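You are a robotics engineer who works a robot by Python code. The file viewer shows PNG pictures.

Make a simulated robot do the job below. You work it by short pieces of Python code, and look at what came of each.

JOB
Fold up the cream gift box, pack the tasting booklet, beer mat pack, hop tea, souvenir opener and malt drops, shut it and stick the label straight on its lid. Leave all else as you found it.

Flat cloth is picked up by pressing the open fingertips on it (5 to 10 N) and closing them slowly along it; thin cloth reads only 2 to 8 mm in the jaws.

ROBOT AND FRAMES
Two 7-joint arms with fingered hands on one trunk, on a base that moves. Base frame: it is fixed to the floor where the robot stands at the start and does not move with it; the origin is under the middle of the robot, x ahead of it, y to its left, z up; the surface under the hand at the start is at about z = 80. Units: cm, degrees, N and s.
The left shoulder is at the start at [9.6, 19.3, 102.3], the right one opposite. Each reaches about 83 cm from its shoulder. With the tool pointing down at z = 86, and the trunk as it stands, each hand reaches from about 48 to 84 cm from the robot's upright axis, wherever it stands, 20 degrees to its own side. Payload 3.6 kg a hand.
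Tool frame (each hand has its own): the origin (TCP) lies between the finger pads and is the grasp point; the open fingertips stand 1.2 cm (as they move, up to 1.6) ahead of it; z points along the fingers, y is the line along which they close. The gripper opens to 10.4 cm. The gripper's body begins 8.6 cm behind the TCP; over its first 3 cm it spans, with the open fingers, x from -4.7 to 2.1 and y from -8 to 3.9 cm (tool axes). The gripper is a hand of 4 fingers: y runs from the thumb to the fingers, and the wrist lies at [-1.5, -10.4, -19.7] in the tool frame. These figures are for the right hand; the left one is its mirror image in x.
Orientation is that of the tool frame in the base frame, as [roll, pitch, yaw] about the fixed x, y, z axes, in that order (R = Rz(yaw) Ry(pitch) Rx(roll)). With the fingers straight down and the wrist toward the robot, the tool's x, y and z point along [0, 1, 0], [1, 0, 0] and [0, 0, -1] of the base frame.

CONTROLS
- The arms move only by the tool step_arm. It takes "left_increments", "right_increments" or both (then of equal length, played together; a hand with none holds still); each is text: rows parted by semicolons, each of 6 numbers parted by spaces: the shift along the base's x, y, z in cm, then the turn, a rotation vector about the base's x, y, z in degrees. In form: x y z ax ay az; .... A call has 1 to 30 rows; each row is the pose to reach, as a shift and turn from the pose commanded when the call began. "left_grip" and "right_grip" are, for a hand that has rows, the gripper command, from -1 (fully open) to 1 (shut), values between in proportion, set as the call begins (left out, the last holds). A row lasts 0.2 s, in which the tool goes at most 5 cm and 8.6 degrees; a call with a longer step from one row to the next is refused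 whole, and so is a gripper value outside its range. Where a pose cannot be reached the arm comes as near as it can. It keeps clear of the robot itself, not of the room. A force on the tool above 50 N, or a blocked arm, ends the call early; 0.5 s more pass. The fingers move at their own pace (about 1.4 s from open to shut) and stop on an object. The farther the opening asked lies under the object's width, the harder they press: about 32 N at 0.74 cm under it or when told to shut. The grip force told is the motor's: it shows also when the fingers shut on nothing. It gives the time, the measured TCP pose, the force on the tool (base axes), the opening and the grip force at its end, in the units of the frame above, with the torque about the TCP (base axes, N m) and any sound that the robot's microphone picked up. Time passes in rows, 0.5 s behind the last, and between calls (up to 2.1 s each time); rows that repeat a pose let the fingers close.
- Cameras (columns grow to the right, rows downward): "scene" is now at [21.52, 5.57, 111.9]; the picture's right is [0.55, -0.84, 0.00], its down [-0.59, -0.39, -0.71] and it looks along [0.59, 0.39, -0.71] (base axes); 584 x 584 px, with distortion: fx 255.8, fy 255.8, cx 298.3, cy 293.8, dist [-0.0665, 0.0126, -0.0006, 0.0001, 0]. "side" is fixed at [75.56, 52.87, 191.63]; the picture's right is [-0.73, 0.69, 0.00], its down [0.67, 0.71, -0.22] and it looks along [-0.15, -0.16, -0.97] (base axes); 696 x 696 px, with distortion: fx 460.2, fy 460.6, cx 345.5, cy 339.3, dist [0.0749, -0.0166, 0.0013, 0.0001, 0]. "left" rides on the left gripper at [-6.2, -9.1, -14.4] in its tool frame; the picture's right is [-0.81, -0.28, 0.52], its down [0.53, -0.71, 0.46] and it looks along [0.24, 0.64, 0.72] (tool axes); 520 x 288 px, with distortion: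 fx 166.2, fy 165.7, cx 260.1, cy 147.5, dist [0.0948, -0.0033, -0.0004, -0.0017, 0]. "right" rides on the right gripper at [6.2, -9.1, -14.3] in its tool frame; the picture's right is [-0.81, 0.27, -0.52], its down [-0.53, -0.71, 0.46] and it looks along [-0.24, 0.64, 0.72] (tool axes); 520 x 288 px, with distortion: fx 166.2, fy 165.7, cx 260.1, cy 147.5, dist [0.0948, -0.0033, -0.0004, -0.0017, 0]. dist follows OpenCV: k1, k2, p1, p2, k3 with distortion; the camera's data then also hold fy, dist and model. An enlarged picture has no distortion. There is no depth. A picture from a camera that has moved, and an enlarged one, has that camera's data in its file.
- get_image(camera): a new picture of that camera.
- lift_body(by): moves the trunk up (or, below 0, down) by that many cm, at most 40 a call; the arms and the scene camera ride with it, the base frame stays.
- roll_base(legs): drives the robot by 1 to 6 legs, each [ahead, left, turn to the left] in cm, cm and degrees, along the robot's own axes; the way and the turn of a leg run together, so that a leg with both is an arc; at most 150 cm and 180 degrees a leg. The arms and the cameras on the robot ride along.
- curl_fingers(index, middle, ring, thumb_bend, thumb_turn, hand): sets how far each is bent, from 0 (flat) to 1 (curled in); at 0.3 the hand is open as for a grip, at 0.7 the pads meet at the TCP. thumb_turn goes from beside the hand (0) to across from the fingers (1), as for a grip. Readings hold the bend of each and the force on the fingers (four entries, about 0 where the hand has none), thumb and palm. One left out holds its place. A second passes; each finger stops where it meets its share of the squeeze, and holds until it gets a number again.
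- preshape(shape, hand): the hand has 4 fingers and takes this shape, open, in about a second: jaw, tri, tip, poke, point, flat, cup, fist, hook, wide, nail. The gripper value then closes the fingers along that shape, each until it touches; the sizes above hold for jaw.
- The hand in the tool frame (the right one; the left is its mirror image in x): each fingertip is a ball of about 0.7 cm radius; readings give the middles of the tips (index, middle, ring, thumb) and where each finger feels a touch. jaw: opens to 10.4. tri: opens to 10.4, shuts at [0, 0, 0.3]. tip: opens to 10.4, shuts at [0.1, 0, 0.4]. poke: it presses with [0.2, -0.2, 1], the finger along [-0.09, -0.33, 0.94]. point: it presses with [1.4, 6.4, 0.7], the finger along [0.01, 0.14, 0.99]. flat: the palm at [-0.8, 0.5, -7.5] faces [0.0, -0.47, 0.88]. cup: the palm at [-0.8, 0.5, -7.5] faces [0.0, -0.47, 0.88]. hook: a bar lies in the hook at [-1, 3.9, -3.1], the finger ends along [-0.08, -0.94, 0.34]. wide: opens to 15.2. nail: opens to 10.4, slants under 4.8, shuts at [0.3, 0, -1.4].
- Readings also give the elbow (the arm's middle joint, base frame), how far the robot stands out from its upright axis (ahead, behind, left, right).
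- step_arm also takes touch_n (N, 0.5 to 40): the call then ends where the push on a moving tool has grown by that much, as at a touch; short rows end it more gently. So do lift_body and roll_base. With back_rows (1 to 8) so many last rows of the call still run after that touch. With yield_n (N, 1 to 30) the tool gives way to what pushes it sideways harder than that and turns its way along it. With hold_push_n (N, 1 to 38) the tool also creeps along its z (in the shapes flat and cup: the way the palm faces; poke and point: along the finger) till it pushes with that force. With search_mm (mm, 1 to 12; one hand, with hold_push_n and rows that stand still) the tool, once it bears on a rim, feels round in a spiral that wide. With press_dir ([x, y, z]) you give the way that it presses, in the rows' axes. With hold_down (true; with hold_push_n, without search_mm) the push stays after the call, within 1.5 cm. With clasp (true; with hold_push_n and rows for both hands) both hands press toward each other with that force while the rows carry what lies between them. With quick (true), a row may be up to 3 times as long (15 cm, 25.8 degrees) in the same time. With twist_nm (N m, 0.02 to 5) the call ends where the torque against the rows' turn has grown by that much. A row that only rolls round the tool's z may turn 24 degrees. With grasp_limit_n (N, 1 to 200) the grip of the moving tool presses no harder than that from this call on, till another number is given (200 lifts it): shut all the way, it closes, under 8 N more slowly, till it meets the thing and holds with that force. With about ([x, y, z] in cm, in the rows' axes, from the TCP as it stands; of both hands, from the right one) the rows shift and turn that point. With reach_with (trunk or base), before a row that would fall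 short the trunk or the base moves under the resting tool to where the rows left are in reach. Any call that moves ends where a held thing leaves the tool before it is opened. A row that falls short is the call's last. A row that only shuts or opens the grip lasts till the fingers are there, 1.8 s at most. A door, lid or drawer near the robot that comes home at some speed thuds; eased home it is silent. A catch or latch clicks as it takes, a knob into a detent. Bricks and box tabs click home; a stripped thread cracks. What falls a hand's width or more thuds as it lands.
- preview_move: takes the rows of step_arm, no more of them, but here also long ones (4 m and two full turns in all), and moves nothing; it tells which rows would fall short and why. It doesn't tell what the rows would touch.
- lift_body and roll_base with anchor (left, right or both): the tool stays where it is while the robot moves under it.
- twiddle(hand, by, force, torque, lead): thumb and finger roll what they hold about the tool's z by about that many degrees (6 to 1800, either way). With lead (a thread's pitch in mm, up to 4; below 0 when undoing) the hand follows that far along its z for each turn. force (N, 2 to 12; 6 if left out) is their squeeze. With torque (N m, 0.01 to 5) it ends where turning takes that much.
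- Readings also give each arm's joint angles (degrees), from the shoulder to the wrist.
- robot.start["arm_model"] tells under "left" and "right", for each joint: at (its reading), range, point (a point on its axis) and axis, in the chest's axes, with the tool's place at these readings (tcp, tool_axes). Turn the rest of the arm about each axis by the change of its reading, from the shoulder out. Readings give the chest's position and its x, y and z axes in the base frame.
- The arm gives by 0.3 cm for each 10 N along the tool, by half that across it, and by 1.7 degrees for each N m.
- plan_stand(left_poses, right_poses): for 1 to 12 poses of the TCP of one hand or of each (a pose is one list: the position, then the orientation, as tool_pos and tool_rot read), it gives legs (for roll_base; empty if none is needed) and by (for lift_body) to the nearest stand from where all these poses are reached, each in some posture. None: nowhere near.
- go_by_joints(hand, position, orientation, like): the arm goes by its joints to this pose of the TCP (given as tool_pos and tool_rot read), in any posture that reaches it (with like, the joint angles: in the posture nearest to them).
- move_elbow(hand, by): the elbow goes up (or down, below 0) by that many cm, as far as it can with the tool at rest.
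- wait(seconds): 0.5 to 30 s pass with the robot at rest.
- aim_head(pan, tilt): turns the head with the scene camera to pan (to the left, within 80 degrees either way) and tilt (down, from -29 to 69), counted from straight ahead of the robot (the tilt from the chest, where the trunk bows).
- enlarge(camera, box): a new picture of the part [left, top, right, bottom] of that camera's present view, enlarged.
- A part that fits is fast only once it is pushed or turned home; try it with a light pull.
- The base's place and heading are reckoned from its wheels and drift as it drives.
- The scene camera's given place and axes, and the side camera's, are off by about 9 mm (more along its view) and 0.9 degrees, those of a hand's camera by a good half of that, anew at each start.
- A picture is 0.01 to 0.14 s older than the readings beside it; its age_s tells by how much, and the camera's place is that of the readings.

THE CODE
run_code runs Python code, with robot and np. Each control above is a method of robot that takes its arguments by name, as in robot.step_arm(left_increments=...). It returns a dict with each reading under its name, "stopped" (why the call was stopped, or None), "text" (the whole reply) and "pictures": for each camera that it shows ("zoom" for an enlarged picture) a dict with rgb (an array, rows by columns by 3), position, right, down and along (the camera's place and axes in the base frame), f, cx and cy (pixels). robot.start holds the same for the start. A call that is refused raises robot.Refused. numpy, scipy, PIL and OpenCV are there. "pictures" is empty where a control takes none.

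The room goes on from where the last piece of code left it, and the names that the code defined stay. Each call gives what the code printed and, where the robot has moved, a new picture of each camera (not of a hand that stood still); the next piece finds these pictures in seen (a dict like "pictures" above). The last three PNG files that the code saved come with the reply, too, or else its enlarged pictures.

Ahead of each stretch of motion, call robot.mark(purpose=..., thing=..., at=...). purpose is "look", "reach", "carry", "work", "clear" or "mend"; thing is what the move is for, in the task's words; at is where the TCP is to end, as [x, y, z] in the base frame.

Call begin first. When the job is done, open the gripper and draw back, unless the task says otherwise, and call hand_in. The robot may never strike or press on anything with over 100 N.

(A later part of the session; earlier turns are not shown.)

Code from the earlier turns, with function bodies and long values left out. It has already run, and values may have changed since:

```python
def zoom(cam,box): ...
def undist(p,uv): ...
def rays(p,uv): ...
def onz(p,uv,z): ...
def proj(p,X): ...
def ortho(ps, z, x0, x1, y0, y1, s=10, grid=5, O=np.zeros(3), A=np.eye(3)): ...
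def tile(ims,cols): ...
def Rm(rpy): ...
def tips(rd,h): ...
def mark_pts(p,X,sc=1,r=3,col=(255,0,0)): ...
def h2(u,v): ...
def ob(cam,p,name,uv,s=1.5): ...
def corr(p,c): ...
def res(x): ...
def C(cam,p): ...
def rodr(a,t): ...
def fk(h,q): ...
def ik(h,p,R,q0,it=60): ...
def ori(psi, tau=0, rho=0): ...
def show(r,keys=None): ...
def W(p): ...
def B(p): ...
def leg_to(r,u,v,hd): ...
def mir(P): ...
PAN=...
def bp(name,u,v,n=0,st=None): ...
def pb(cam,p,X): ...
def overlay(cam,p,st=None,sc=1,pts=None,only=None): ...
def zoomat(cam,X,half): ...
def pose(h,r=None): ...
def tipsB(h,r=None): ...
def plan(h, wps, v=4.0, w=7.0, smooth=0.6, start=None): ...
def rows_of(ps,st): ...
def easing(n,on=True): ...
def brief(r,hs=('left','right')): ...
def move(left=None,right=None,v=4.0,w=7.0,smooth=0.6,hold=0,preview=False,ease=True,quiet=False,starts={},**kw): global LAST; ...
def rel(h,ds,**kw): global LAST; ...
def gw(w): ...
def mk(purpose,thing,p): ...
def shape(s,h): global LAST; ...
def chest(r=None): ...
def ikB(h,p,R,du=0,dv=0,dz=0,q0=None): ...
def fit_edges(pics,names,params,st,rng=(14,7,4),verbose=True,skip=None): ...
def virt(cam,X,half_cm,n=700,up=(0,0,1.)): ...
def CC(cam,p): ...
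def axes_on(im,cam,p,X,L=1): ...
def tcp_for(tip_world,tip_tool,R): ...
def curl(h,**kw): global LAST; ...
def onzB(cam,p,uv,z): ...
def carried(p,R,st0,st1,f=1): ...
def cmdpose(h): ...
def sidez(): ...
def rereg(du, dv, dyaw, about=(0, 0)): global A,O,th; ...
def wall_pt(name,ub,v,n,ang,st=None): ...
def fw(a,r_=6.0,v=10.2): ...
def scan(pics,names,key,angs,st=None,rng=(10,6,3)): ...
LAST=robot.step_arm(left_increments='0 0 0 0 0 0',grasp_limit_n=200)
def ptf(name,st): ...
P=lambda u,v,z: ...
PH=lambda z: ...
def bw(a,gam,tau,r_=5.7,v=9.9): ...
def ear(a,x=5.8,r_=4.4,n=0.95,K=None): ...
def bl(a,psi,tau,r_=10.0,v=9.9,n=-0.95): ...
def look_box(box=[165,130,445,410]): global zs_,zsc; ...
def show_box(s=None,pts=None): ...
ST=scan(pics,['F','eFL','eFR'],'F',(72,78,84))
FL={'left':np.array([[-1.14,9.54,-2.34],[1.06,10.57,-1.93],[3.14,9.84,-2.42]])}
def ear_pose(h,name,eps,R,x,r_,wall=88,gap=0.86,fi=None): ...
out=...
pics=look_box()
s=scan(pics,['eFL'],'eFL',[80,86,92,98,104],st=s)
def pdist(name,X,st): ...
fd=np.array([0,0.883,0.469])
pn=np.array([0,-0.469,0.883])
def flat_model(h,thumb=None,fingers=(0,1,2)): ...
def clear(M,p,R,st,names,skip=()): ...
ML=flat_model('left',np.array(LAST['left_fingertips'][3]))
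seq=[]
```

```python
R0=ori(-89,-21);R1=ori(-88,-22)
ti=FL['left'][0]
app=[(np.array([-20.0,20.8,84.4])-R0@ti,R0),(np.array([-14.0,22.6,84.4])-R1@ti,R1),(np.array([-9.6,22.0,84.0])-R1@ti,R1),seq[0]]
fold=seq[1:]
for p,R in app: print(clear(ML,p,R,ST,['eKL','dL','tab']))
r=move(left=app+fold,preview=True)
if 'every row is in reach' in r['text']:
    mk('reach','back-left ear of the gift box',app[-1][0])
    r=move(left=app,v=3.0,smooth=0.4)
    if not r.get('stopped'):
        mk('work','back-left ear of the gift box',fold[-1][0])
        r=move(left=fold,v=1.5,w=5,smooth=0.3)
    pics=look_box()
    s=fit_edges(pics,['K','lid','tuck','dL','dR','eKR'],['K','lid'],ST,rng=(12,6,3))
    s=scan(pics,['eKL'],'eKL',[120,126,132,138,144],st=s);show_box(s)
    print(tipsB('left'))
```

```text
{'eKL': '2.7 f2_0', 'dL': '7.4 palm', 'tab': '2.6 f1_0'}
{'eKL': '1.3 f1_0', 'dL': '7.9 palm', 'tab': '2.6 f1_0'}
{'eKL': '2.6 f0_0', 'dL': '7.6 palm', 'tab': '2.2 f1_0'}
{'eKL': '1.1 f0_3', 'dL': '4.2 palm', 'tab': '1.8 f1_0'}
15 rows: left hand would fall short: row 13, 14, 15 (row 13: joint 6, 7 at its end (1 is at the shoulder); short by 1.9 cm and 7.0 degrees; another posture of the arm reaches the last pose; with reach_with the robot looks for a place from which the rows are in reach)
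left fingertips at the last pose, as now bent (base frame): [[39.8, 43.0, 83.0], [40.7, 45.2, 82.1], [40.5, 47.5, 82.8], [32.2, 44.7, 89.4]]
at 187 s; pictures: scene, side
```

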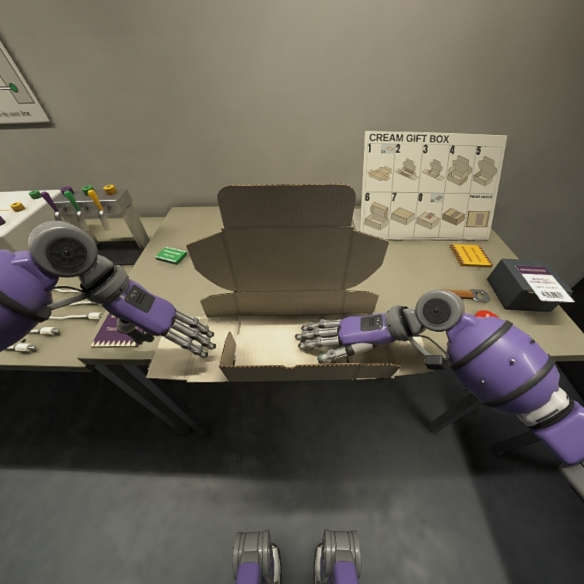

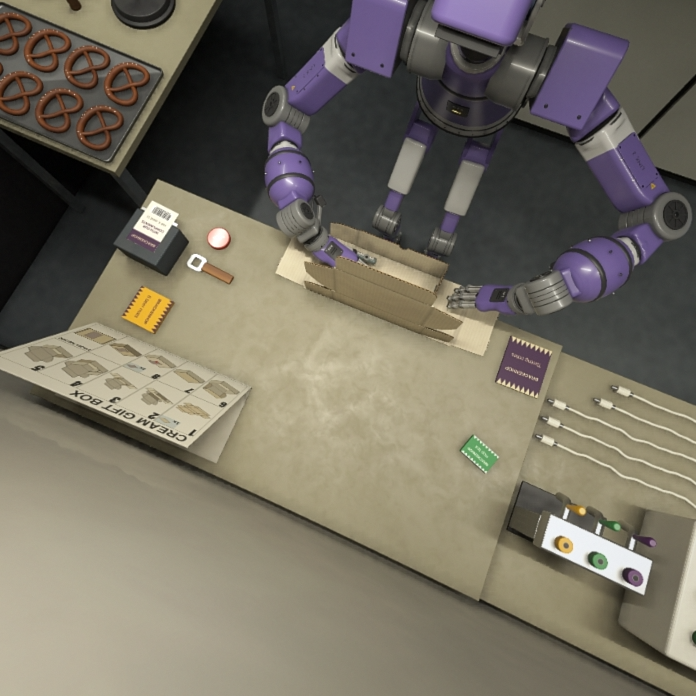

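```python
def mkseq(tab):
    seq=[]
    for eps,psi,tau,rho,x,r_ in tab:
        R=ori(psi,tau,rho);p,R,k=ear_pose('left','eKL',eps,R,x,r_,wall=88,fi=0);seq.append((p,R))
        if eps>80: print('  ',eps,np.round(p,1),clear(ML,p,R,dict(ST,eKL=max(eps,5)),['eKL','dL','K','eFL','F','tab'],skip=[('eKL','f0_0'),('eKL','f0_1')]))
    return seq
for tE,pE,rE in [(-22,-33,0),(-18,-34,0),(-24,-36,10),(-24,-36,-10)]:
    print(tE,pE,rE)
    f=lambda a:(-88+(pE+88)*a,-20+(tE+20)*a,rE*a)
    seq=mkseq([(-8,*f(0),5.6,3.4),(15,*f(0),5.6,3.4),(40,*f(.07),5.6,3.4),(62,*f(.23),5.5,3.3),(84,*f(.46),5.3,3.2),(106,*f(.71),5.0,3.1),(122,*f(.89),4.8,3.0),(133,*f(1),4.7,3.0)])
    r=move(left=app[:-1]+seq,preview=True)
```

```text
-22 -33 0
   84 [-20.2  23.   84.8] {'eKL': '0.5 f1_0', 'dL': '3.5 palm', 'K': '2.4 f1_0', 'eFL': '3.2 f0_0', 'F': '9.7 f0_5', 'tab': '1.8 f1_0'}
   106 [-22.1  19.9  84.8] {'eKL': '0.2 f1_0', 'dL': '3.5 f2_5', 'K': '1.7 f2_0', 'eFL': '1.9 f0_4', 'F': '7.8 palm', 'tab': '1.7 f1_0'}
   122 [-22.9  17.6  84.8] {'eKL': '-0.1 f1_0', 'dL': '3.4 f2_4', 'K': '1.2 f2_0', 'eFL': '1.2 f0_6', 'F': '6.1 thumb', 'tab': '1.6 f1_0'}
   133 [-23.1  16.1  84.8] {'eKL': '-0.3 f1_0', 'dL': '3.2 f2_4', 'K': '0.8 f2_0', 'eFL': '1.3 f0_6', 'F': '5.4 thumb', 'tab': '1.6 f1_0'}
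15 rows: left hand would fall short: row 14, 15 (row 14: joint 6, 7 at its end (1 is at the shoulder); short by 1.5 cm and 6.0 degrees; another posture of the arm reaches the last pose; with reach_with the robot looks for a place from which the rows are in reach)
left fingertips at the last pose, as now bent (base frame): [[39.9, 43.3, 83.6], [41.0, 45.5, 82.7], [40.7, 47.7, 83.4], [31.6, 45.2, 88.7]]
-18 -34 0
   84 [-20.1  23.   84.5] {'eKL': '0.5 f1_0', 'dL': '3.7 palm', 'K': '2.4 f2_0', 'eFL': '3.2 f0_0', 'F': '9.7 f0_5', 'tab': '1.8 f1_0'}
   106 [-22.   20.   84.3] {'eKL': '0.1 f1_0', 'dL': '3.7 f2_5', 'K': '1.6 f2_0', 'eFL': '1.9 f0_4', 'F': '7.7 palm', 'tab': '1.7 f1_0'}
   122 [-22.8  17.7  84.2] {'eKL': '-0.2 f1_0', 'dL': '3.6 f2_4', 'K': '1.1 f2_0', 'eFL': '1.1 f0_6', 'F': '6.0 thumb', 'tab': '1.6 f1_0'}
   133 [-23.   16.2  84.1] {'eKL': '-0.4 f1_0', 'dL': '3.4 f2_4', 'K': '0.7 f2_0', 'eFL': '1.0 f0_6', 'F': '5.1 thumb', 'tab': '1.6 f1_0'}
15 rows: left hand would fall short: row 15 (row 15: joint 6, 7 at its end (1 is at the shoulder); short by 1.0 cm and 4.0 degrees; another posture of the arm reaches the last pose; with reach_with the robot looks for a place from which the rows are in reach)
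left fingertips at the last pose, as now bent (base frame): [[39.9, 43.3, 83.6], [41.1, 45.4, 82.8], [40.8, 47.7, 83.4], [31.3, 45.4, 88.1]]
-24 -36 10
   84 [-20.1  23.   85.1] {'eKL': '0.5 f1_0', 'dL': '3.3 f2_5', 'K': '2.3 f2_0', 'eFL': '3.2 f0_0', 'F': '9.3 palm', 'tab': '2.0 f1_0'}
   106 [-21.9  20.   85.2] {'eKL': '0.1 f1_0', 'dL': '3.2 f2_4', 'K': '1.5 f2_0', 'eFL': '1.6 f0_5', 'F': '7.2 palm', 'tab': '2.0 f1_0'}
   122 [-22.7  17.7  85.2] {'eKL': '-0.1 f1_0', 'dL': '3.0 f2_4', 'K': '1.0 f2_0', 'eFL': '0.9 f0_6', 'F': '5.6 thumb', 'tab': '1.9 f1_0'}
   133 [-22.9  16.2  85.3] {'eKL': '-0.3 f1_0', 'dL': '2.7 f2_3', 'K': '0.6 f2_0', 'eFL': '1.2 f0_6', 'F': '5.0 thumb', 'tab': '1.9 f1_0'}
15 rows: left hand would fall short: row 14, 15 (row 14: joint 6, 7 at its end (1 is at the shoulder); short by 1.6 cm and 6.0 degrees; another posture of the arm reaches the last pose; with reach_with the robot looks for a place from which the rows are in reach)
left fingertips at the last pose, as now bent (base frame): [[39.9, 43.3, 83.5], [41.1, 45.5, 83.1], [41.0, 47.6, 84.1], [31.7, 44.6, 89.0]]
-24 -36 -10
   84 [-19.9  23.1  84.9] {'eKL': '0.4 f1_0', 'dL': '3.1 palm', 'K': '2.3 f2_0', 'eFL': '3.2 f0_0', 'F': '10.0 f0_3', 'tab': '1.6 f1_0'}
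   106 [-21.6  20.2  84.9] {'eKL': '0.0 f1_0', 'dL': '3.2 palm', 'K': '1.5 f2_0', 'eFL': '2.4 f0_3', 'F': '8.9 palm', 'tab': '1.4 f1_0'}
   122 [-22.4  18.1  84.9] {'eKL': '-0.2 f1_0', 'dL': '3.2 palm', 'K': '1.0 f2_0', 'eFL': '2.0 f0_5', 'F': '7.4 thumb', 'tab': '1.2 f1_0'}
   133 [-22.5  16.7  84.9] {'eKL': '-0.4 f1_0', 'dL': '3.1 palm', 'K': '0.5 f2_0', 'eFL': '2.0 f0_6', 'F': '6.7 thumb', 'tab': '1.2 f1_0'}
15 rows: left hand would fall short: row 14, 15 (row 14: joint 6, 7 at its end (1 is at the shoulder); short by 1.1 cm and 4.0 degrees; another posture of the arm reaches the last pose; with reach_with the robot looks for a place from which the rows are in reach)
left fingertips at the last pose, as now bent (base frame): [[39.9, 43.3, 83.6], [41.0, 45.2, 82.3], [41.0, 47.6, 82.6], [32.1, 46.5, 88.9]]
at 187 s; pictures: scene, side
```

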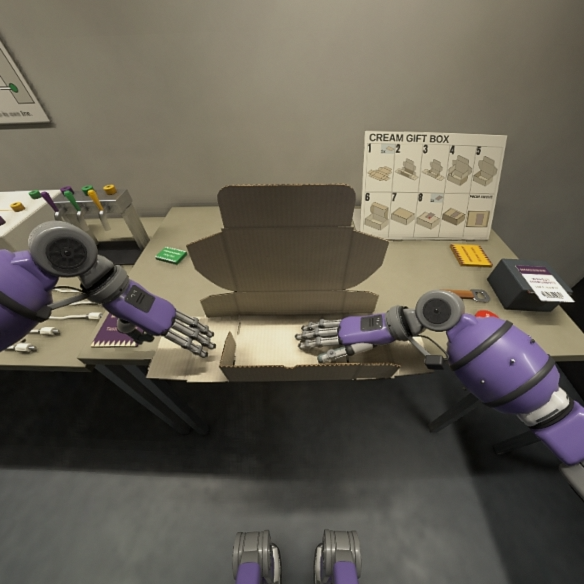

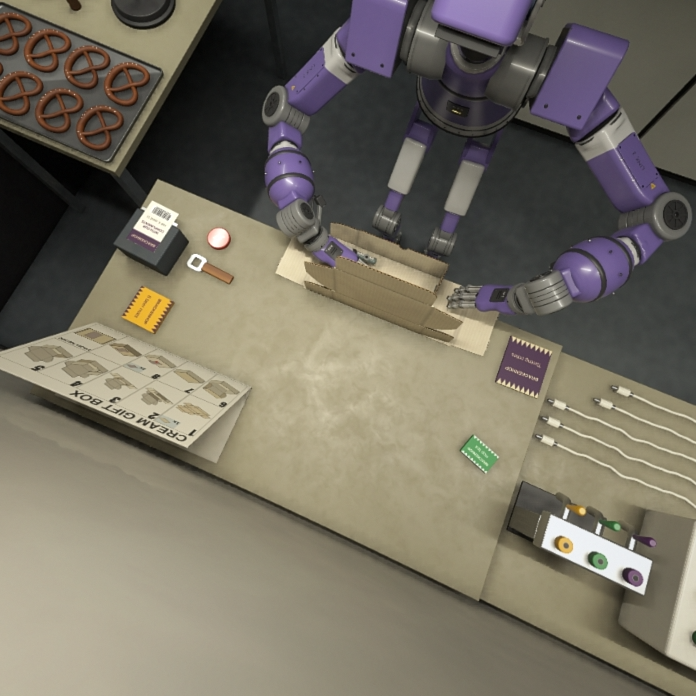

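```python
print([ (j['range']) for j in robot.start['arm_model']['left']['joints']] if 'joints' in robot.start['arm_model']['left'] else robot.start['arm_model']['left'])
def one_model(h,thumb):
    P,N=flat_model(h,thumb,fingers=(0,));P=list(P)
    for k in (1,2):
        kn=FL[h][k]-fd*9;tip=np.array([FL[h][k][0],4.5,0.7]);mid=kn+4.3*np.array([0,np.cos(np.radians(58)),np.sin(np.radians(58))])
        for a in np.linspace(0,1,4):
            P.append(np.r_[kn+(mid-kn)*a,1.0]);N.append('c%d'%k);P.append(np.r_[mid+(tip-mid)*a,0.9]);N.append('c%d'%k)
    return np.array(P),N
ML=one_model('left',np.array(LAST['left_fingertips'][3]))
for tE,pE,rE in [(-18,-55,0),(-15,-50,0)]:
    print(tE,pE,rE)
    f=lambda a:(-88+(pE+88)*a,-20+(tE+20)*a,rE*a)
    seq=mkseq([(-8,*f(0),5.6,3.5),(15,*f(0),5.6,3.5),(40,*f(.07),5.6,3.5),(62,*f(.23),5.5,3.5),(84,*f(.46),5.3,3.4),(106,*f(.71),5.2,3.2),(122,*f(.89),5.1,3.1),(134,*f(1),5.0,3.1)])
    r=move(left=app[:-1]+seq,preview=True)
```

```text
{'at': [60.03, 78.01, 19.97, 119.47, 82.66, -100.83, 25.29], 'range': [[-66.0, 170.0], [-23.0, 147.0], [-147.0, 147.0], [2.0, 144.0], [-164.0, 164.0], [-115.0, 115.0], [-172.0, 172.0]], 'point': [[2.0, 12.46, 0.0], [2.0, 19.26, 0.0], [3.68, 28.42, -0.97], [8.14, 49.99, -0.38], [9.48, 48.71, 9.11], [10.82, 40.49, 26.84], [16.1, 40.49, 25.3]], 'axis': [[0.0, -1.0, 0.0], [0.4995, 0.0, 0.8663], [-0.18, -0.9782, 0.1038], [0.9671, -0.1952, -0.1634], [-0.0682, 0.4194, -0.9052], [-0.1197, -0.9042, -0.4099], [-0.96, 0.0002, 0.28]], 'slides': [False, False, False, False, False, False, False], 'tcp': [30.99, 38.99, 17.28], 'tool_axes': [[0.0001, 1.0, -0.0002], [0.8013, 0.0, 0.5982], [0.5982, -0.0002, -0.8013]]}
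-18 -55 0
   84 [-18.5  23.5  84.7] {'eKL': '1.0 f0_2', 'dL': '2.6 palm', 'K': '4.5 f0_0', 'eFL': '3.2 f0_0', 'F': '10.1 f0_2', 'tab': '1.4 c1'}
   106 [-19.9  21.1  84.5] {'eKL': '1.1 f0_2', 'dL': '2.6 palm', 'K': '4.4 f0_0', 'eFL': '2.3 f0_3', 'F': '8.9 palm', 'tab': '1.1 c1'}
   122 [-20.4  19.4  84.3] {'eKL': '1.2 f0_2', 'dL': '2.5 palm', 'K': '3.9 f0_0', 'eFL': '1.8 f0_5', 'F': '8.2 palm', 'tab': '1.0 c1'}
   134 [-20.4  18.2  84.2] {'eKL': '1.2 f0_2', 'dL': '2.2 palm', 'K': '3.3 f0_0', 'eFL': '1.9 f0_6', 'F': '8.1 thumb', 'tab': '0.9 c1'}
12 rows: every row is in reach
left fingertips at the last pose, as now bent (base frame): [[39.8, 43.0, 83.7], [41.7, 44.5, 82.9], [42.3, 46.7, 83.5], [32.6, 48.0, 88.3]]
-15 -50 0
   84 [-18.9  23.4  84.5] {'eKL': '1.0 f0_2', 'dL': '3.1 palm', 'K': '4.5 f0_0', 'eFL': '3.2 f0_0', 'F': '10.0 f0_3', 'tab': '1.2 c1'}
   106 [-20.5  20.9  84.1] {'eKL': '1.2 f0_2', 'dL': '3.3 palm', 'K': '4.4 f0_0', 'eFL': '2.2 f0_3', 'F': '8.5 palm', 'tab': '0.9 c1'}
   122 [-21.1  19.   83.8] {'eKL': '1.3 f0_2', 'dL': '3.3 palm', 'K': '3.9 f0_0', 'eFL': '1.6 f0_5', 'F': '7.6 palm', 'tab': '0.7 c1'}
   134 [-21.2  17.8  83.7] {'eKL': '1.3 f0_2', 'dL': '3.1 palm', 'K': '3.3 f0_0', 'eFL': '1.4 f0_6', 'F': '7.2 thumb', 'tab': '0.6 c1'}
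13 rows: every row is in reach
left fingertips at the last pose, as now bent (base frame): [[39.8, 43.0, 83.7], [41.6, 44.7, 82.9], [42.0, 46.9, 83.5], [31.9, 47.4, 87.8]]
at 187 s; pictures: scene, side
```

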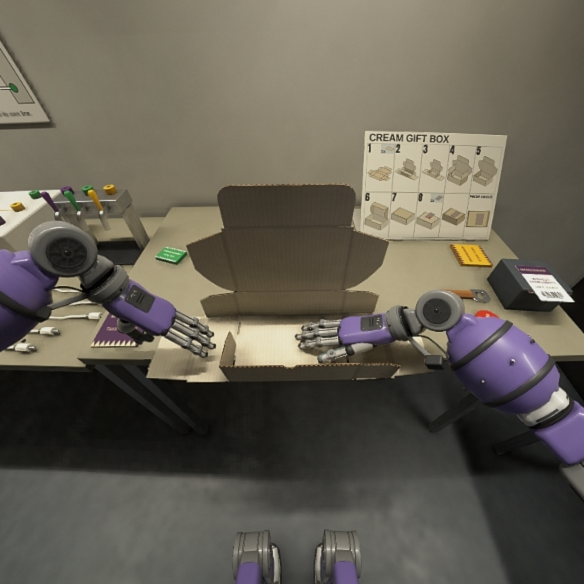

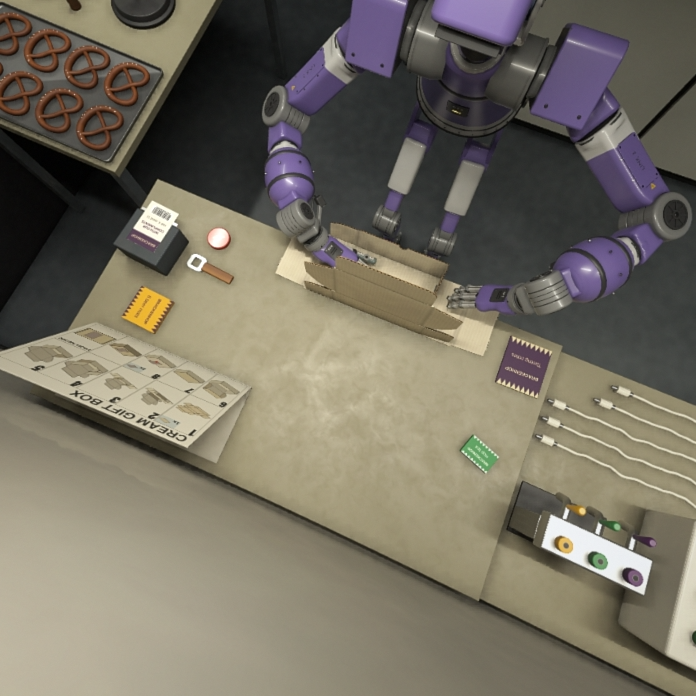

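```python
tE,pE,rE=-18,-55,0
f=lambda a:(-88+(pE+88)*a,-20+(tE+20)*a,rE*a)
seq=mkseq([(-8,*f(0),5.6,3.5),(15,*f(0),5.6,3.5),(40,*f(.07),5.6,3.5),(62,*f(.23),5.5,3.5),(84,*f(.46),5.3,3.4),(106,*f(.71),5.2,3.2),(122,*f(.89),5.1,3.1),(134,*f(1),5.0,3.1)])
R0=ori(-90,-19);R1=ori(-88,-20)
app=[(np.array([-19.0,20.3,84.4])-R0@ti,R0),(np.array([-13.0,21.8,84.2])-R1@ti,R1),(np.array([-10.0,21.2,84.0])-R1@ti,R1),seq[0]]
fold=seq[1:]
mk('reach','back-left ear of the gift box',app[-1][0])
curl('left',middle=0.55,ring=0.55)
r=move(left=app,v=3.0,smooth=0.4)
print(LAST['left_fingertips'])
if not r.get('stopped'):
    mk('work','back-left ear of the gift box',fold[-1][0])
    r=move(left=fold,v=1.5,w=5,smooth=0.3)
pics=look_box()
s=fit_edges(pics,['K','lid','tuck','dL','dR','eKR'],['K','lid'],ST,rng=(12,6,3))
s=scan(pics,['eKL'],'eKL',[120,126,132,138,144],st=s);show_box(s)
print(tipsB('left'))
```

```text
84 [-18.5  23.5  84.7] {'eKL': '1.0 f0_2', 'dL': '2.6 palm', 'K': '4.5 f0_0', 'eFL': '3.2 f0_0', 'F': '10.1 f0_2', 'tab': '1.4 c1'}
   106 [-19.9  21.1  84.5] {'eKL': '1.1 f0_2', 'dL': '2.6 palm', 'K': '4.4 f0_0', 'eFL': '2.3 f0_3', 'F': '8.9 palm', 'tab': '1.1 c1'}
   122 [-20.4  19.4  84.3] {'eKL': '1.2 f0_2', 'dL': '2.5 palm', 'K': '3.9 f0_0', 'eFL': '1.8 f0_5', 'F': '8.2 palm', 'tab': '1.0 c1'}
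   134 [-20.4  18.2  84.2] {'eKL': '1.2 f0_2', 'dL': '2.2 palm', 'K': '3.3 f0_0', 'eFL': '1.9 f0_6', 'F': '8.1 thumb', 'tab': '0.9 c1'}
left [[-1.21, 9.51, -2.46], [1.15, 4.17, 0.89], [2.85, 3.57, 0.25], [-0.69, -0.21, -4.1]] [0.0, 0.41, 0.47, 1.0, 0.99]
left p [-9.64 27.62 84.98] y [ 0.03 -0.94 -0.35] z [-0.01  0.35 -0.94] F [ 0.2 -0.1  0.6] w 8.47 g 0.0 ff [0.0, 0.0, 0.0, 0.0, 0.0, 0.0] q [87, 42, -48, 74, -102, 93, 114]
right p [-21.18 -10.74  76.93] y [0.21 0.96 0.18] z [ 0.    0.18 -0.98] F [-2.  -0.6 19.3] w 9.59 g 0.0 ff [0.0, 20.0, 0.0, 0.1, 0.1, 0.0] q [49, 41, -32, 104, 81, -66, -50]
  | right_touch: [-, [-1.17, 10.56, -1.55], -, -] | left joints allow a turn about the tool's z of: [310.0, -50.0]
[[-1.21, 9.51, -2.46], [1.14, 2.67, 0.36], [2.76, 2.76, -0.06], [-0.69, -0.21, -4.1]]
left p [-20.15  18.14  84.04] y [ 0.54 -0.78 -0.31] z [-0.18  0.25 -0.95] F [-1.4  0.2  0.5] w 8.98 g 0.2 ff [1.3, 0.0, 0.0, 0.0, 0.0, 0.1] q [68, 48, -41, 114, -114, 88, 172]
right p [-21.19 -10.73  76.94] y [0.21 0.96 0.18] z [ 0.    0.18 -0.98] F [-0.2 -1.3 19.9] w 9.59 g 0.1 ff [0.0, 19.6, 0.3, 0.0, 0.1, 0.0] q [49, 41, -32, 104, 81, -66, -50]
  | left_touch: [[-1.19, 11.0, -3.48], -, -, -] | right_touch: [-, [-1.09, 10.62, -1.6], [-3.32, 9.61, -1.88], -] | left joints allow a turn about the tool's z of: [350.0, 0.0]
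{'K': 74.59, 'lid': 21.05} n 68 inl 55
eKL 140.4 inliers 38
[[-15.33582908   8.41473321  84.12593777]
 [-17.8372158   16.78279773  82.86885356]
 [-16.3813586   17.53065024  83.2295424 ]
 [-20.09210158  16.88649212  88.01080236]]
at 194 s; pictures: scene, left, side, a.png
```

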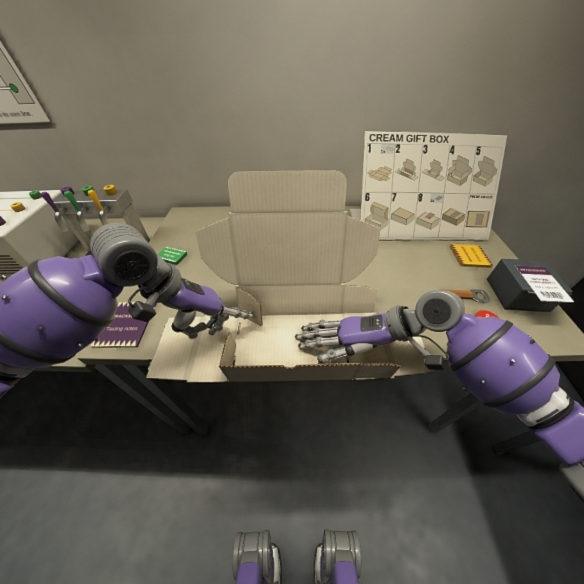

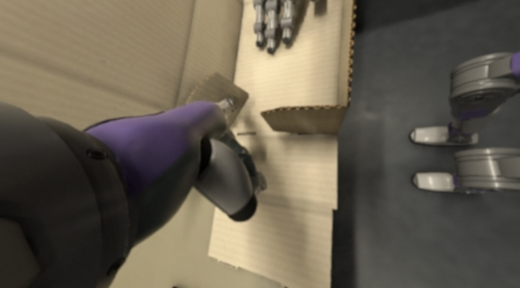

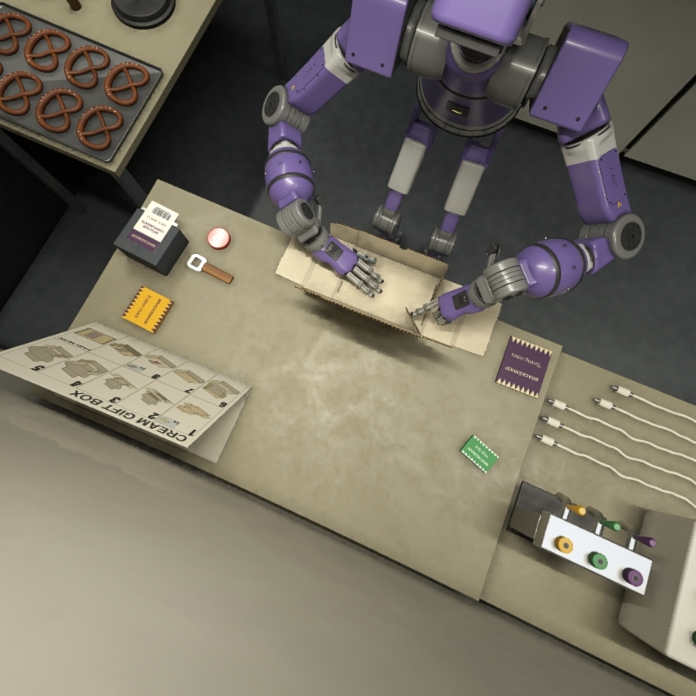

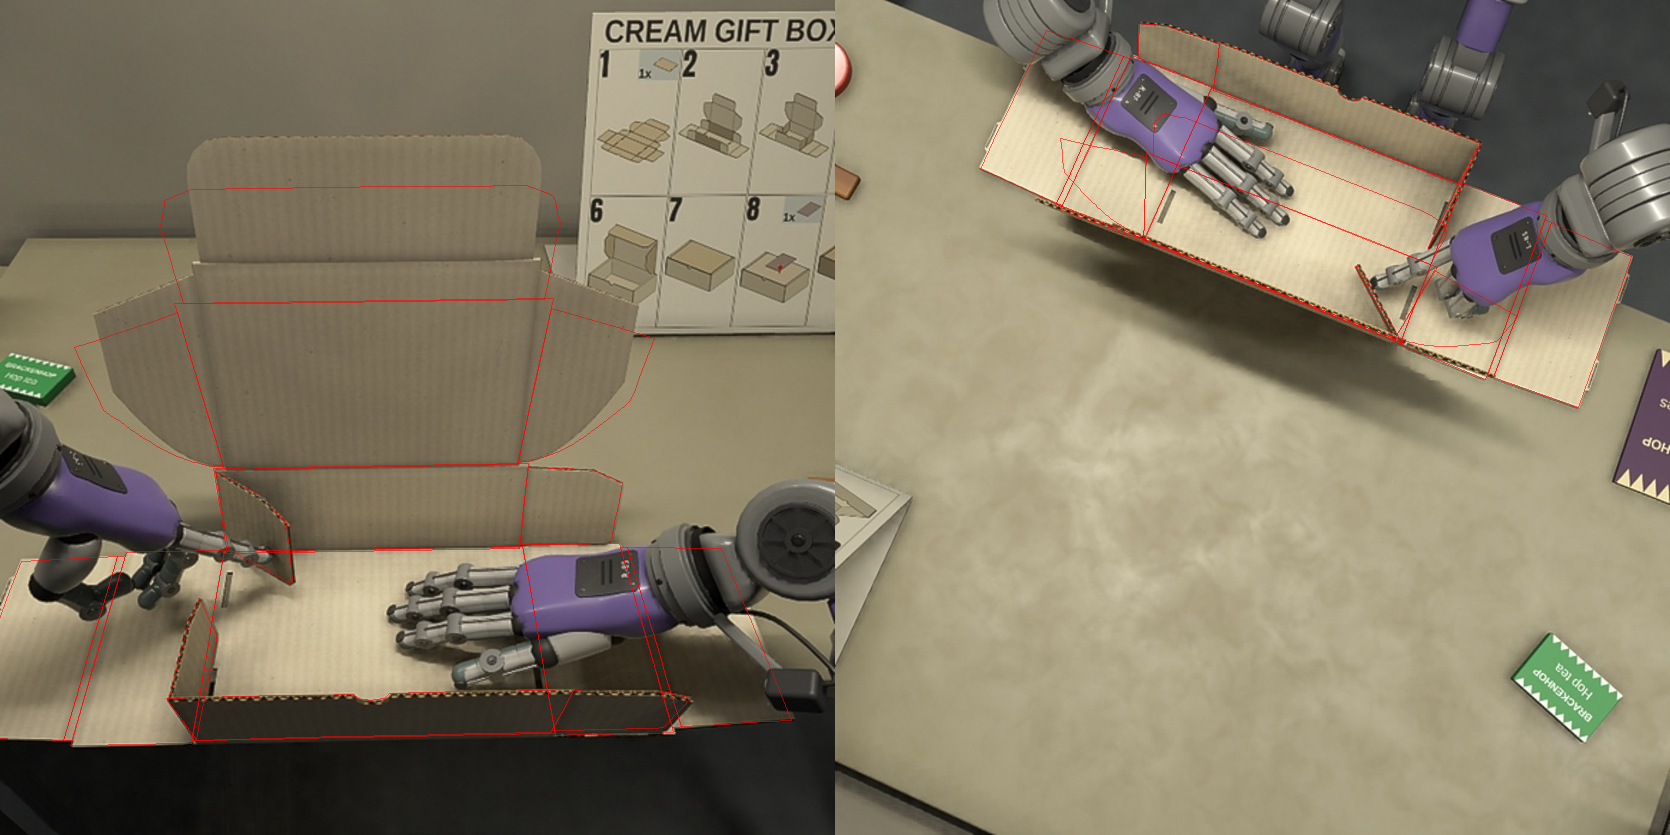

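```python
o1=ear_pose('left','eKL',108,ori(-64,-18),5.6,2.9,wall=88,fi=0)[:2]
o2=ear_pose('left','eKL',76,ori(-72,-16),5.4,3.3,wall=88,fi=0)[:2]
mk('clear','back-left ear of the gift box',o2[0])
r=move(left=[o1,o2],v=2.0,w=5)
pics=look_box()
s=fit_edges(pics,['K','eKR'],['K'],dict(ST,K=77),rng=(10,6,3))
s=fit_edges(pics,['lid','tuck','dL','dR'],['lid'],dict(s,lid=2),rng=(20,10,4))
s=scan(pics,['eKL'],'eKL',[84,90,96,102],st=s);show_box(s)
print(tipsB('left'),LAST['left_fingertips'])
```

```text
left p [-18.44  24.27  84.23] y [ 0.3  -0.91 -0.27] z [-0.08  0.26 -0.96] F [-0.5  0.2  1.2] w 8.39 g 0.0 ff [0.2, 0.0, 0.0, 0.0, 0.0, 0.0] q [68, 54, -38, 105, -103, 86, 144]
right p [-21.17 -10.72  76.94] y [0.2  0.96 0.18] z [ 0.    0.18 -0.98] F [-1.1  0.  19.4] w 9.59 g 0.1 ff [0.1, 20.0, 0.3, 0.0, 0.0, 0.0] q [49, 41, -32, 104, 81, -66, -50]
  | right_touch: [-, [-1.08, 10.6, -1.56], -, -] | left joints allow a turn about the tool's z of: [330.0, -50.0]
{'K': 81.34} n 35 inl 27
{'lid': -7.0} n 166 inl 89
eKL 93.7 inliers 32
[[-16.49114216  14.46730786  84.03491467]
 [-16.5724865   22.28382317  83.1622913 ]
 [-14.97391372  22.59799421  83.55568887]
 [-18.83687817  23.16784929  88.22449716]] [[-1.22, 9.59, -2.54], [1.14, 2.67, 0.36], [2.76, 2.76, -0.06], [-0.69, -0.21, -4.1]]
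at 196 s; pictures: scene, left, side, a.png
```

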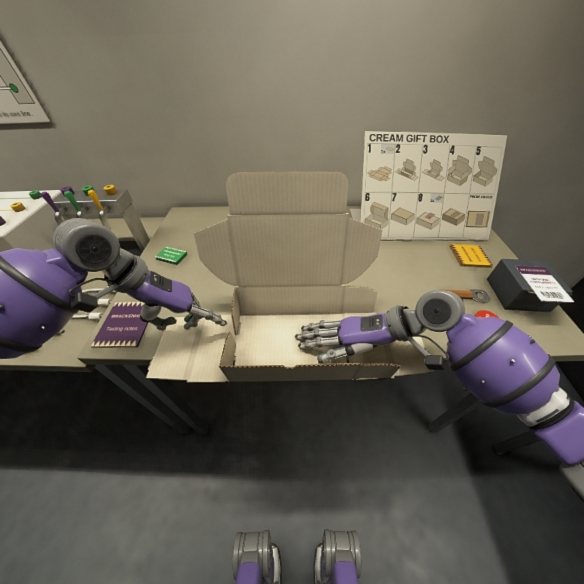

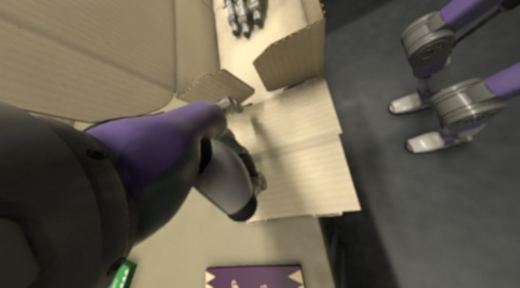

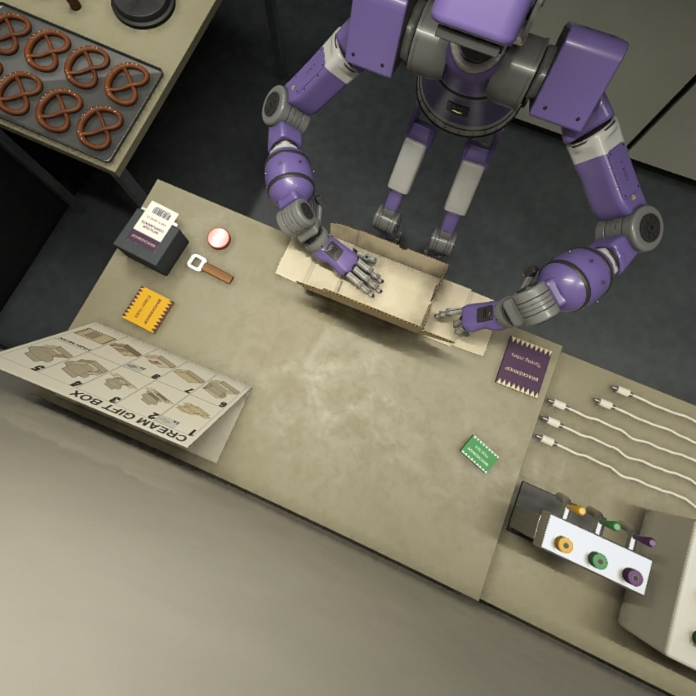

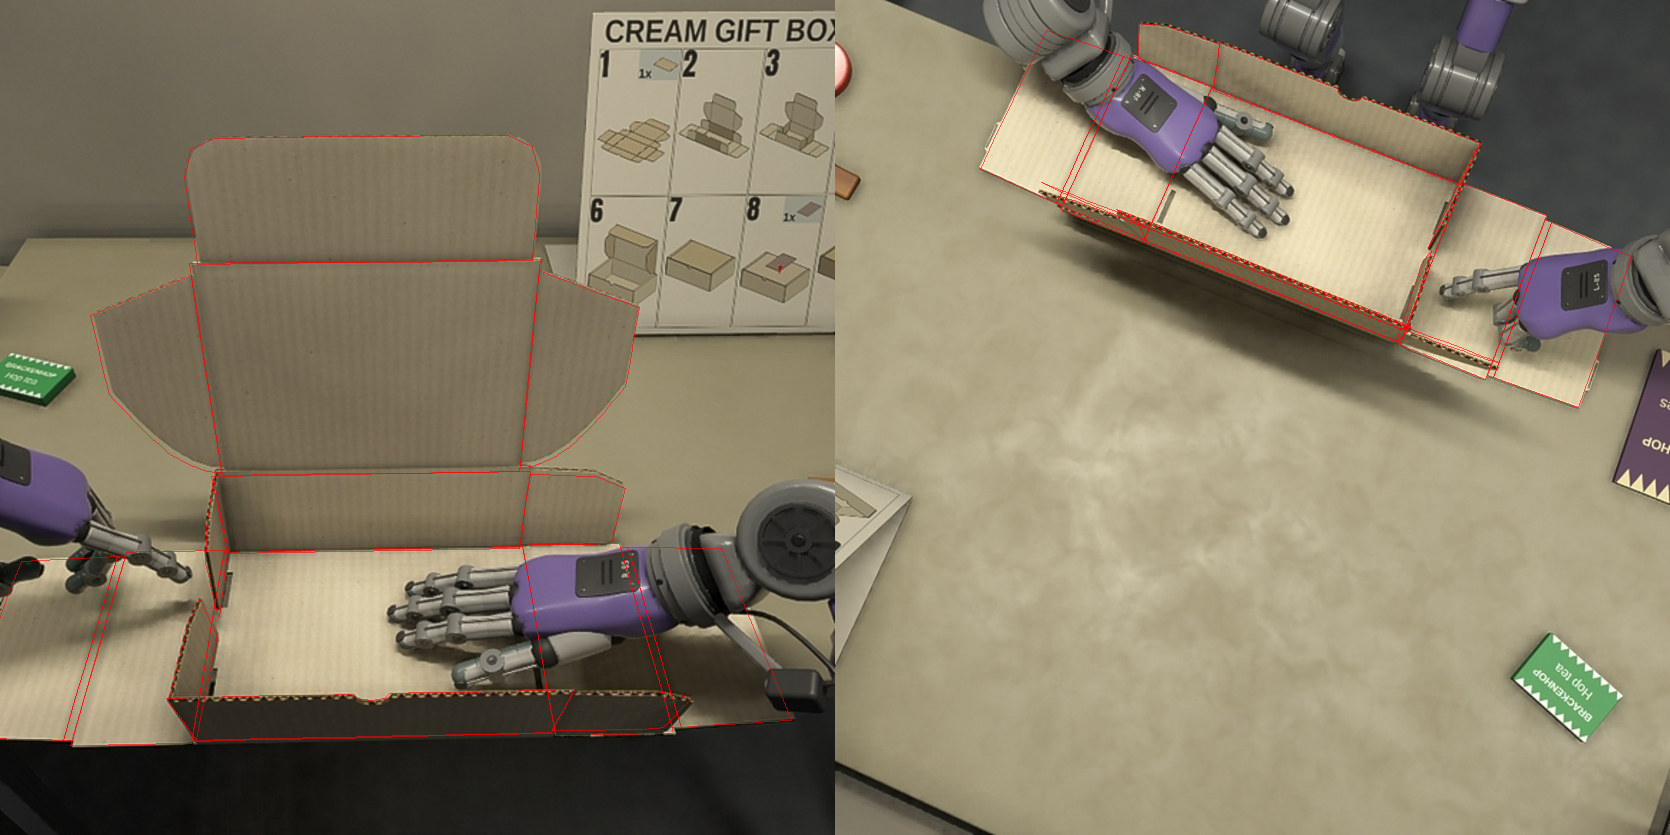

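```python
s=fit_edges(pics,['lid','tuck','dL','dR','eKL','K'],['K','lid','eKL'],dict(s,K=78,lid=-2),rng=(5,3));ST.update(K=s['K'],lid=s['lid'],eKL=s['eKL'])
def clear(M,p,R,st,names,skip=()):
    P,N=M;X=P[:,:3]@R.T+p;o={}
    for n in names:
        if n=='tab': d=X[:,2]-80.35
        elif n=='table': d=np.hypot(np.maximum(X[:,2]-80.05,0),np.maximum(-22.95-X[:,0],0))
        else: d=pdist(n,X,st)
        d=d-P[:,3]
        for i,nn in enumerate(N):
            if (n,nn) in skip: d[i]=99
        k=d.argmin();o[n]='%.1f %s'%(d[k],N[k])
    return o
def side_pt(sd,al,ub,L,gap=0.9):
    sg=1 if sd=='L' else -1
    return bp('o'+sd,ub,sg*(12.05+L),-gap,dict(ST,**{'o'+sd:al}))
def T_(tip,R,off): return (np.array(tip)-R@off,R)
app=[T_([-23,20,85.0],ori(-66,-4),ti),T_([-29.5,24.5,83.0],ori(-59,10),ti),T_([-30.0,26.5,78.6],ori(-56,19),ti),T_([-27.5,25.5,78.0],ori(-55,20),ti),T_([-25.5,24.6,78.2],ori(-55,20),ti)]
for p,R in app: print(np.round(p,1),clear(ML,p,R,ST,['iL','oL','eFL','table']))
lift=[]
for al,ub,psi,tau in [(3,-6.0,-55,20),(20,-5.8,-58,20),(40,-4.8,-67,20),(60,-3.5,-78,20),(80,-2.6,-88,20)]:
    lift.append(T_(side_pt('L',al,ub,12.2),ori(psi,tau),ti));p,R=lift[-1]
    print(al,np.round(p,1),clear(ML,p,R,dict(ST,oL=al),['iL','oL','dL','table'],skip=[('iL','f0_0')]))
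r=move(left=app+lift,preview=True)
```

```text
{'K': 75.94, 'lid': 0.31, 'eKL': 92.91} n 207 inl 158
[-25.9  29.3  83.3] {'iL': '1.0 c1', 'oL': '3.9 f0_0', 'eFL': '7.1 f0_0', 'table': '1.4 c2'}
[-33.2  32.8  79. ] {'iL': '1.5 c2', 'oL': '4.4 f0_0', 'eFL': '11.5 f0_0', 'table': '4.3 c2'}
[-33.7  34.   73.3] {'iL': '2.5 f0_0', 'oL': '5.9 f0_0', 'eFL': '13.7 f0_0', 'table': '4.7 c2'}
[-31.2  32.8  72.5] {'iL': '1.3 f0_1', 'oL': '4.7 f0_0', 'eFL': '12.6 f0_0', 'table': '2.3 c2'}
[-29.2  31.9  72.7] {'iL': '0.3 f0_4', 'oL': '3.8 f0_0', 'eFL': '11.8 f0_0', 'table': '0.3 c2'}
3 [-29.4  32.1  74.5] {'iL': '-0.6 f0_3', 'oL': '3.5 f0_0', 'dL': '20.4 f0_0', 'table': '0.4 c2'}
20 [-28.8  31.9  78.1] {'iL': '0.1 f0_1', 'oL': '3.5 f0_0', 'dL': '18.6 f0_0', 'table': '-0.1 c2'}
40 [-26.5  30.4  81.9] {'iL': '0.4 f0_1', 'oL': '3.5 f0_0', 'dL': '16.0 f0_0', 'table': '1.9 c2'}
60 [-23.7  27.7  84.9] {'iL': '0.7 f0_1', 'oL': '3.5 f0_0', 'dL': '13.0 c2', 'table': '4.8 c1'}
80 [-21.3  23.8  86.6] {'iL': '0.9 f0_1', 'oL': '3.5 f0_0', 'dL': '8.8 c2', 'table': '6.6 c1'}
14 rows: every row is in reach
left fingertips at the last pose, as now bent (base frame): [[31.5, 46.2, 92.2], [31.2, 52.1, 87.1], [32.6, 52.9, 87.4], [27.7, 55.2, 90.3]]
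at 196 s; pictures: scene, side
```

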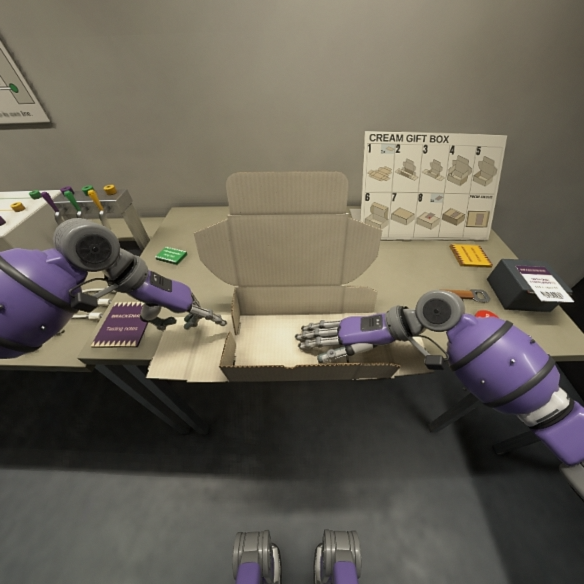

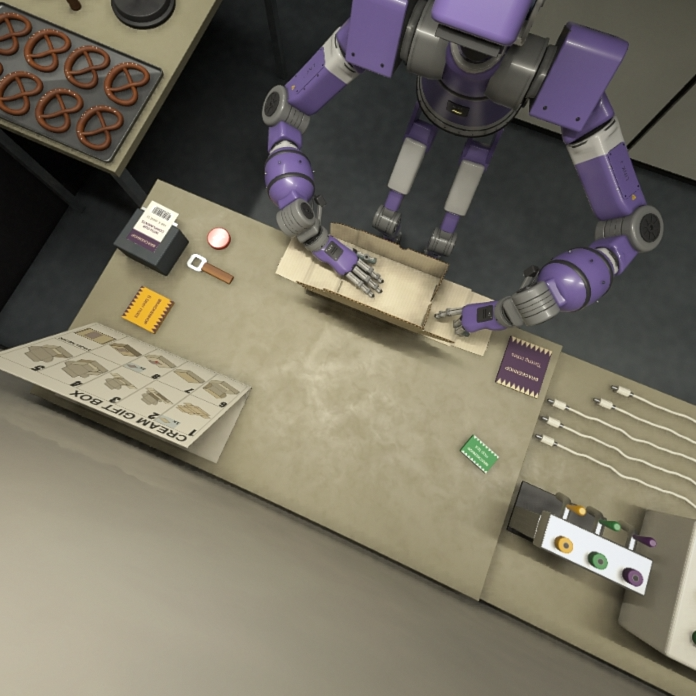

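```python
def dense(h,wps,M,st,names,v=3.5,w=7,smooth=0.4,start=None,n=60,skip=()):
    fn=plan(h,wps,v,w,smooth,start)[0];best={}
    for s_ in np.linspace(0,1,n):
        p,R=fn(s_);o=clear(M,p,R,st,names,skip)
        for k,x in o.items():
            d=float(x.split()[0])
            if k not in best or d<best[k][0]: best[k]=(d,x.split()[1],round(float(s_),2))
    print(best)
app=[T_([-23,19.5,86.0],ori(-62,-4),ti),T_([-30.0,23.5,84.5],ori(-52,10),ti),T_([-30.0,25.5,79.0],ori(-46,19),ti),T_([-27.7,25.3,78.0],ori(-45,20),ti),T_([-25.6,24.6,78.2],ori(-45,20),ti)]
dense('left',app,ML,ST,['iL','oL','eFL','table'])
lift=[]
for al,ub,psi,tau in [(3,-6.1,-45,20),(22,-6.0,-47,20),(42,-5.0,-60,20),(61,-3.6,-75,20),(80,-2.6,-88,20)]:
    lift.append(T_(side_pt('L',al,ub,12.2),ori(psi,tau),ti));p,R=lift[-1]
    print(al,np.round(p,1),clear(ML,p,R,dict(ST,oL=al),['iL','oL','dL','table'],skip=[('iL','f0_0')]))
dense('left',lift,ML,ST,['table'],start=app[-1])
r=move(left=app+lift,preview=True)
```

```text
{'iL': (0.1, 'c2', 0.53), 'oL': (1.0, 'c1', 0.0), 'eFL': (3.6, 'f0_0', 0.03), 'table': (1.3, 'c2', 1.0)}
3 [-30.7  31.4  74.5] {'iL': '-0.4 f0_2', 'oL': '3.5 f0_0', 'dL': '20.5 f0_0', 'table': '1.5 c2'}
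22 [-30.4  30.9  78.5] {'iL': '0.0 f0_1', 'oL': '3.5 f0_0', 'dL': '18.6 f0_0', 'table': '1.2 c2'}
42 [-27.7  29.9  82.3] {'iL': '0.4 f0_1', 'oL': '3.5 f0_0', 'dL': '16.0 f0_0', 'table': '2.2 c2'}
61 [-24.2  27.5  85. ] {'iL': '0.7 f0_1', 'oL': '3.5 f0_0', 'dL': '13.3 c2', 'table': '5.0 c1'}
80 [-21.3  23.8  86.6] {'iL': '0.9 f0_1', 'oL': '3.5 f0_0', 'dL': '8.8 c2', 'table': '6.6 c1'}
{'table': (0.5, 'c2', 0.29)}
16 rows: every row is in reach
left fingertips at the last pose, as now bent (base frame): [[31.5, 46.2, 92.2], [31.2, 52.1, 87.1], [32.6, 52.9, 87.4], [27.7, 55.2, 90.3]]
at 196 s; pictures: scene, side
```

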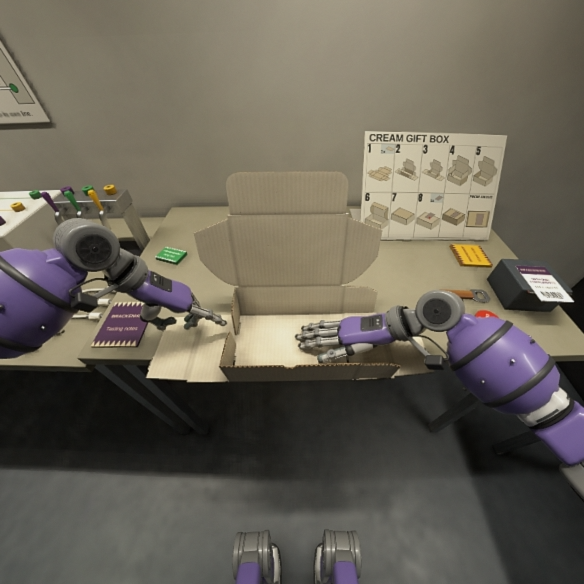

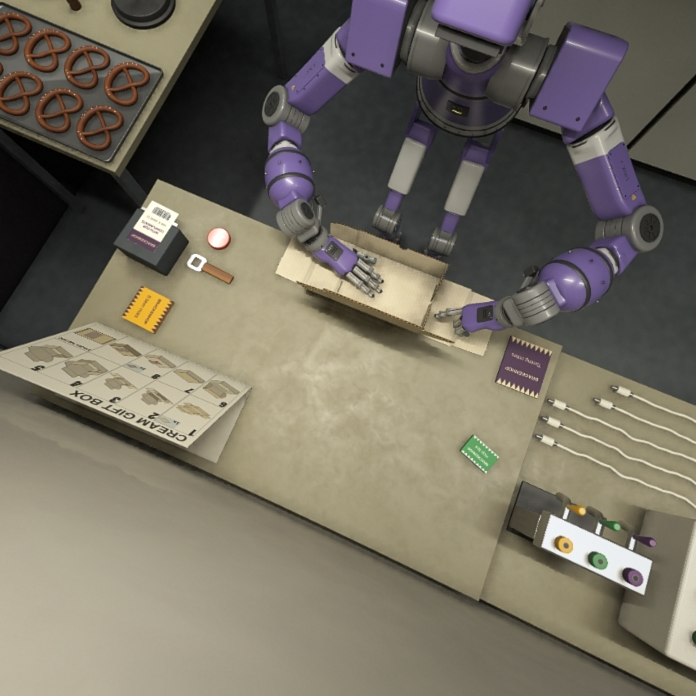

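```python
app=[T_([-23,19.5,87.0],ori(-62,-4),ti),T_([-30.3,23.8,85.8],ori(-52,10),ti),T_([-30.4,25.5,79.3],ori(-46,19),ti),T_([-27.7,25.3,78.0],ori(-45,20),ti),T_([-25.6,24.6,78.2],ori(-45,20),ti)]
dense('left',app,ML,ST,['iL','oL','eFL','table'])
lift=[T_(side_pt('L',al,ub,12.2),ori(psi,tau),ti) for al,ub,psi,tau in [(3,-6.1,-45,20),(18,-6.1,-45,20),(32,-5.9,-47,20),(47,-4.9,-61,20),(63,-3.6,-76,20),(80,-2.6,-88,20)]]
dense('left',lift,ML,ST,['table'],start=app[-1])
mk('reach','left side flap of the gift box',app[-1][0])
r=move(left=app,v=3.0,smooth=0.4)
if not r.get('stopped'):
    mk('work','left side flap of the gift box',lift[-1][0])
    r=move(left=lift,v=2.0,w=6,smooth=0.3)
pics=look_box()
s=fit_edges(pics,['oL','iL'],['oL','sL'],dict(ST,oL=72,sL=14),rng=(20,10,4));show_box(s)
print(tipsB('left'))
```

```text
{'iL': (0.5, 'f0_3', 1.0), 'oL': (1.0, 'c1', 0.0), 'eFL': (3.6, 'f0_0', 0.03), 'table': (1.3, 'c2', 1.0)}
{'table': (1.1, 'c2', 0.25)}
left p [-30.61  31.51  72.49] y [ 0.67 -0.66  0.34] z [ 0.24 -0.25 -0.94] F [-0.7 -0.2  0.1] w 8.4 g 0.3 ff [0.2, 0.0, 0.0, 0.0, 0.0, 0.1] q [98, 89, -128, 106, 36, 24, 19]
right p [-21.16 -10.71  76.96] y [0.2  0.96 0.18] z [ 0.    0.18 -0.98] F [-1.2  0.6 20.2] w 9.59 g 0.0 ff [0.0, 19.9, 0.4, 0.0, 0.0, 0.0] q [49, 41, -32, 104, 81, -66, -50]
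  | right_touch: [-, [-1.08, 10.5, -1.58], [-3.25, 9.65, -1.84], -] | left joints allow a turn about the tool's z of: [240.0, -10.0]
left p [-21.22  23.56  86.97] y [ 0.03 -0.94  0.34] z [ 0.01 -0.34 -0.94] F [0.3 1.  0.7] w 7.84 g 0.5 ff [0.9, 0.1, 0.0, 0.0, 0.1, 0.0] q [92, 73, -79, 95, -39, 62, 90]
right p [-21.16 -10.71  76.95] y [0.2  0.96 0.18] z [ 0.    0.18 -0.98] F [-1.3 -0.7 19.7] w 9.59 g 0.1 ff [0.1, 20.1, 0.0, 0.0, 0.1, 0.1] q [49, 41, -32, 104, 81, -66, -50]
  | left_touch: [[-1.2, 9.59, -1.44], -, -, -] | right_touch: [-, [-1.1, 10.53, -1.61], -, -] | left joints allow a turn about the tool's z of: [280.0, -50.0]
{'oL': 77.11, 'sL': 8.23} n 106 inl 76
[[-22.56700446  15.79298536  91.46666399]
 [-19.99434581  20.96507141  87.54092159]
 [-18.37557976  21.07583438  87.96071686]
 [-21.94718895  25.13663251  90.75330103]]
at 202 s; pictures: scene, left, side, a.png
```

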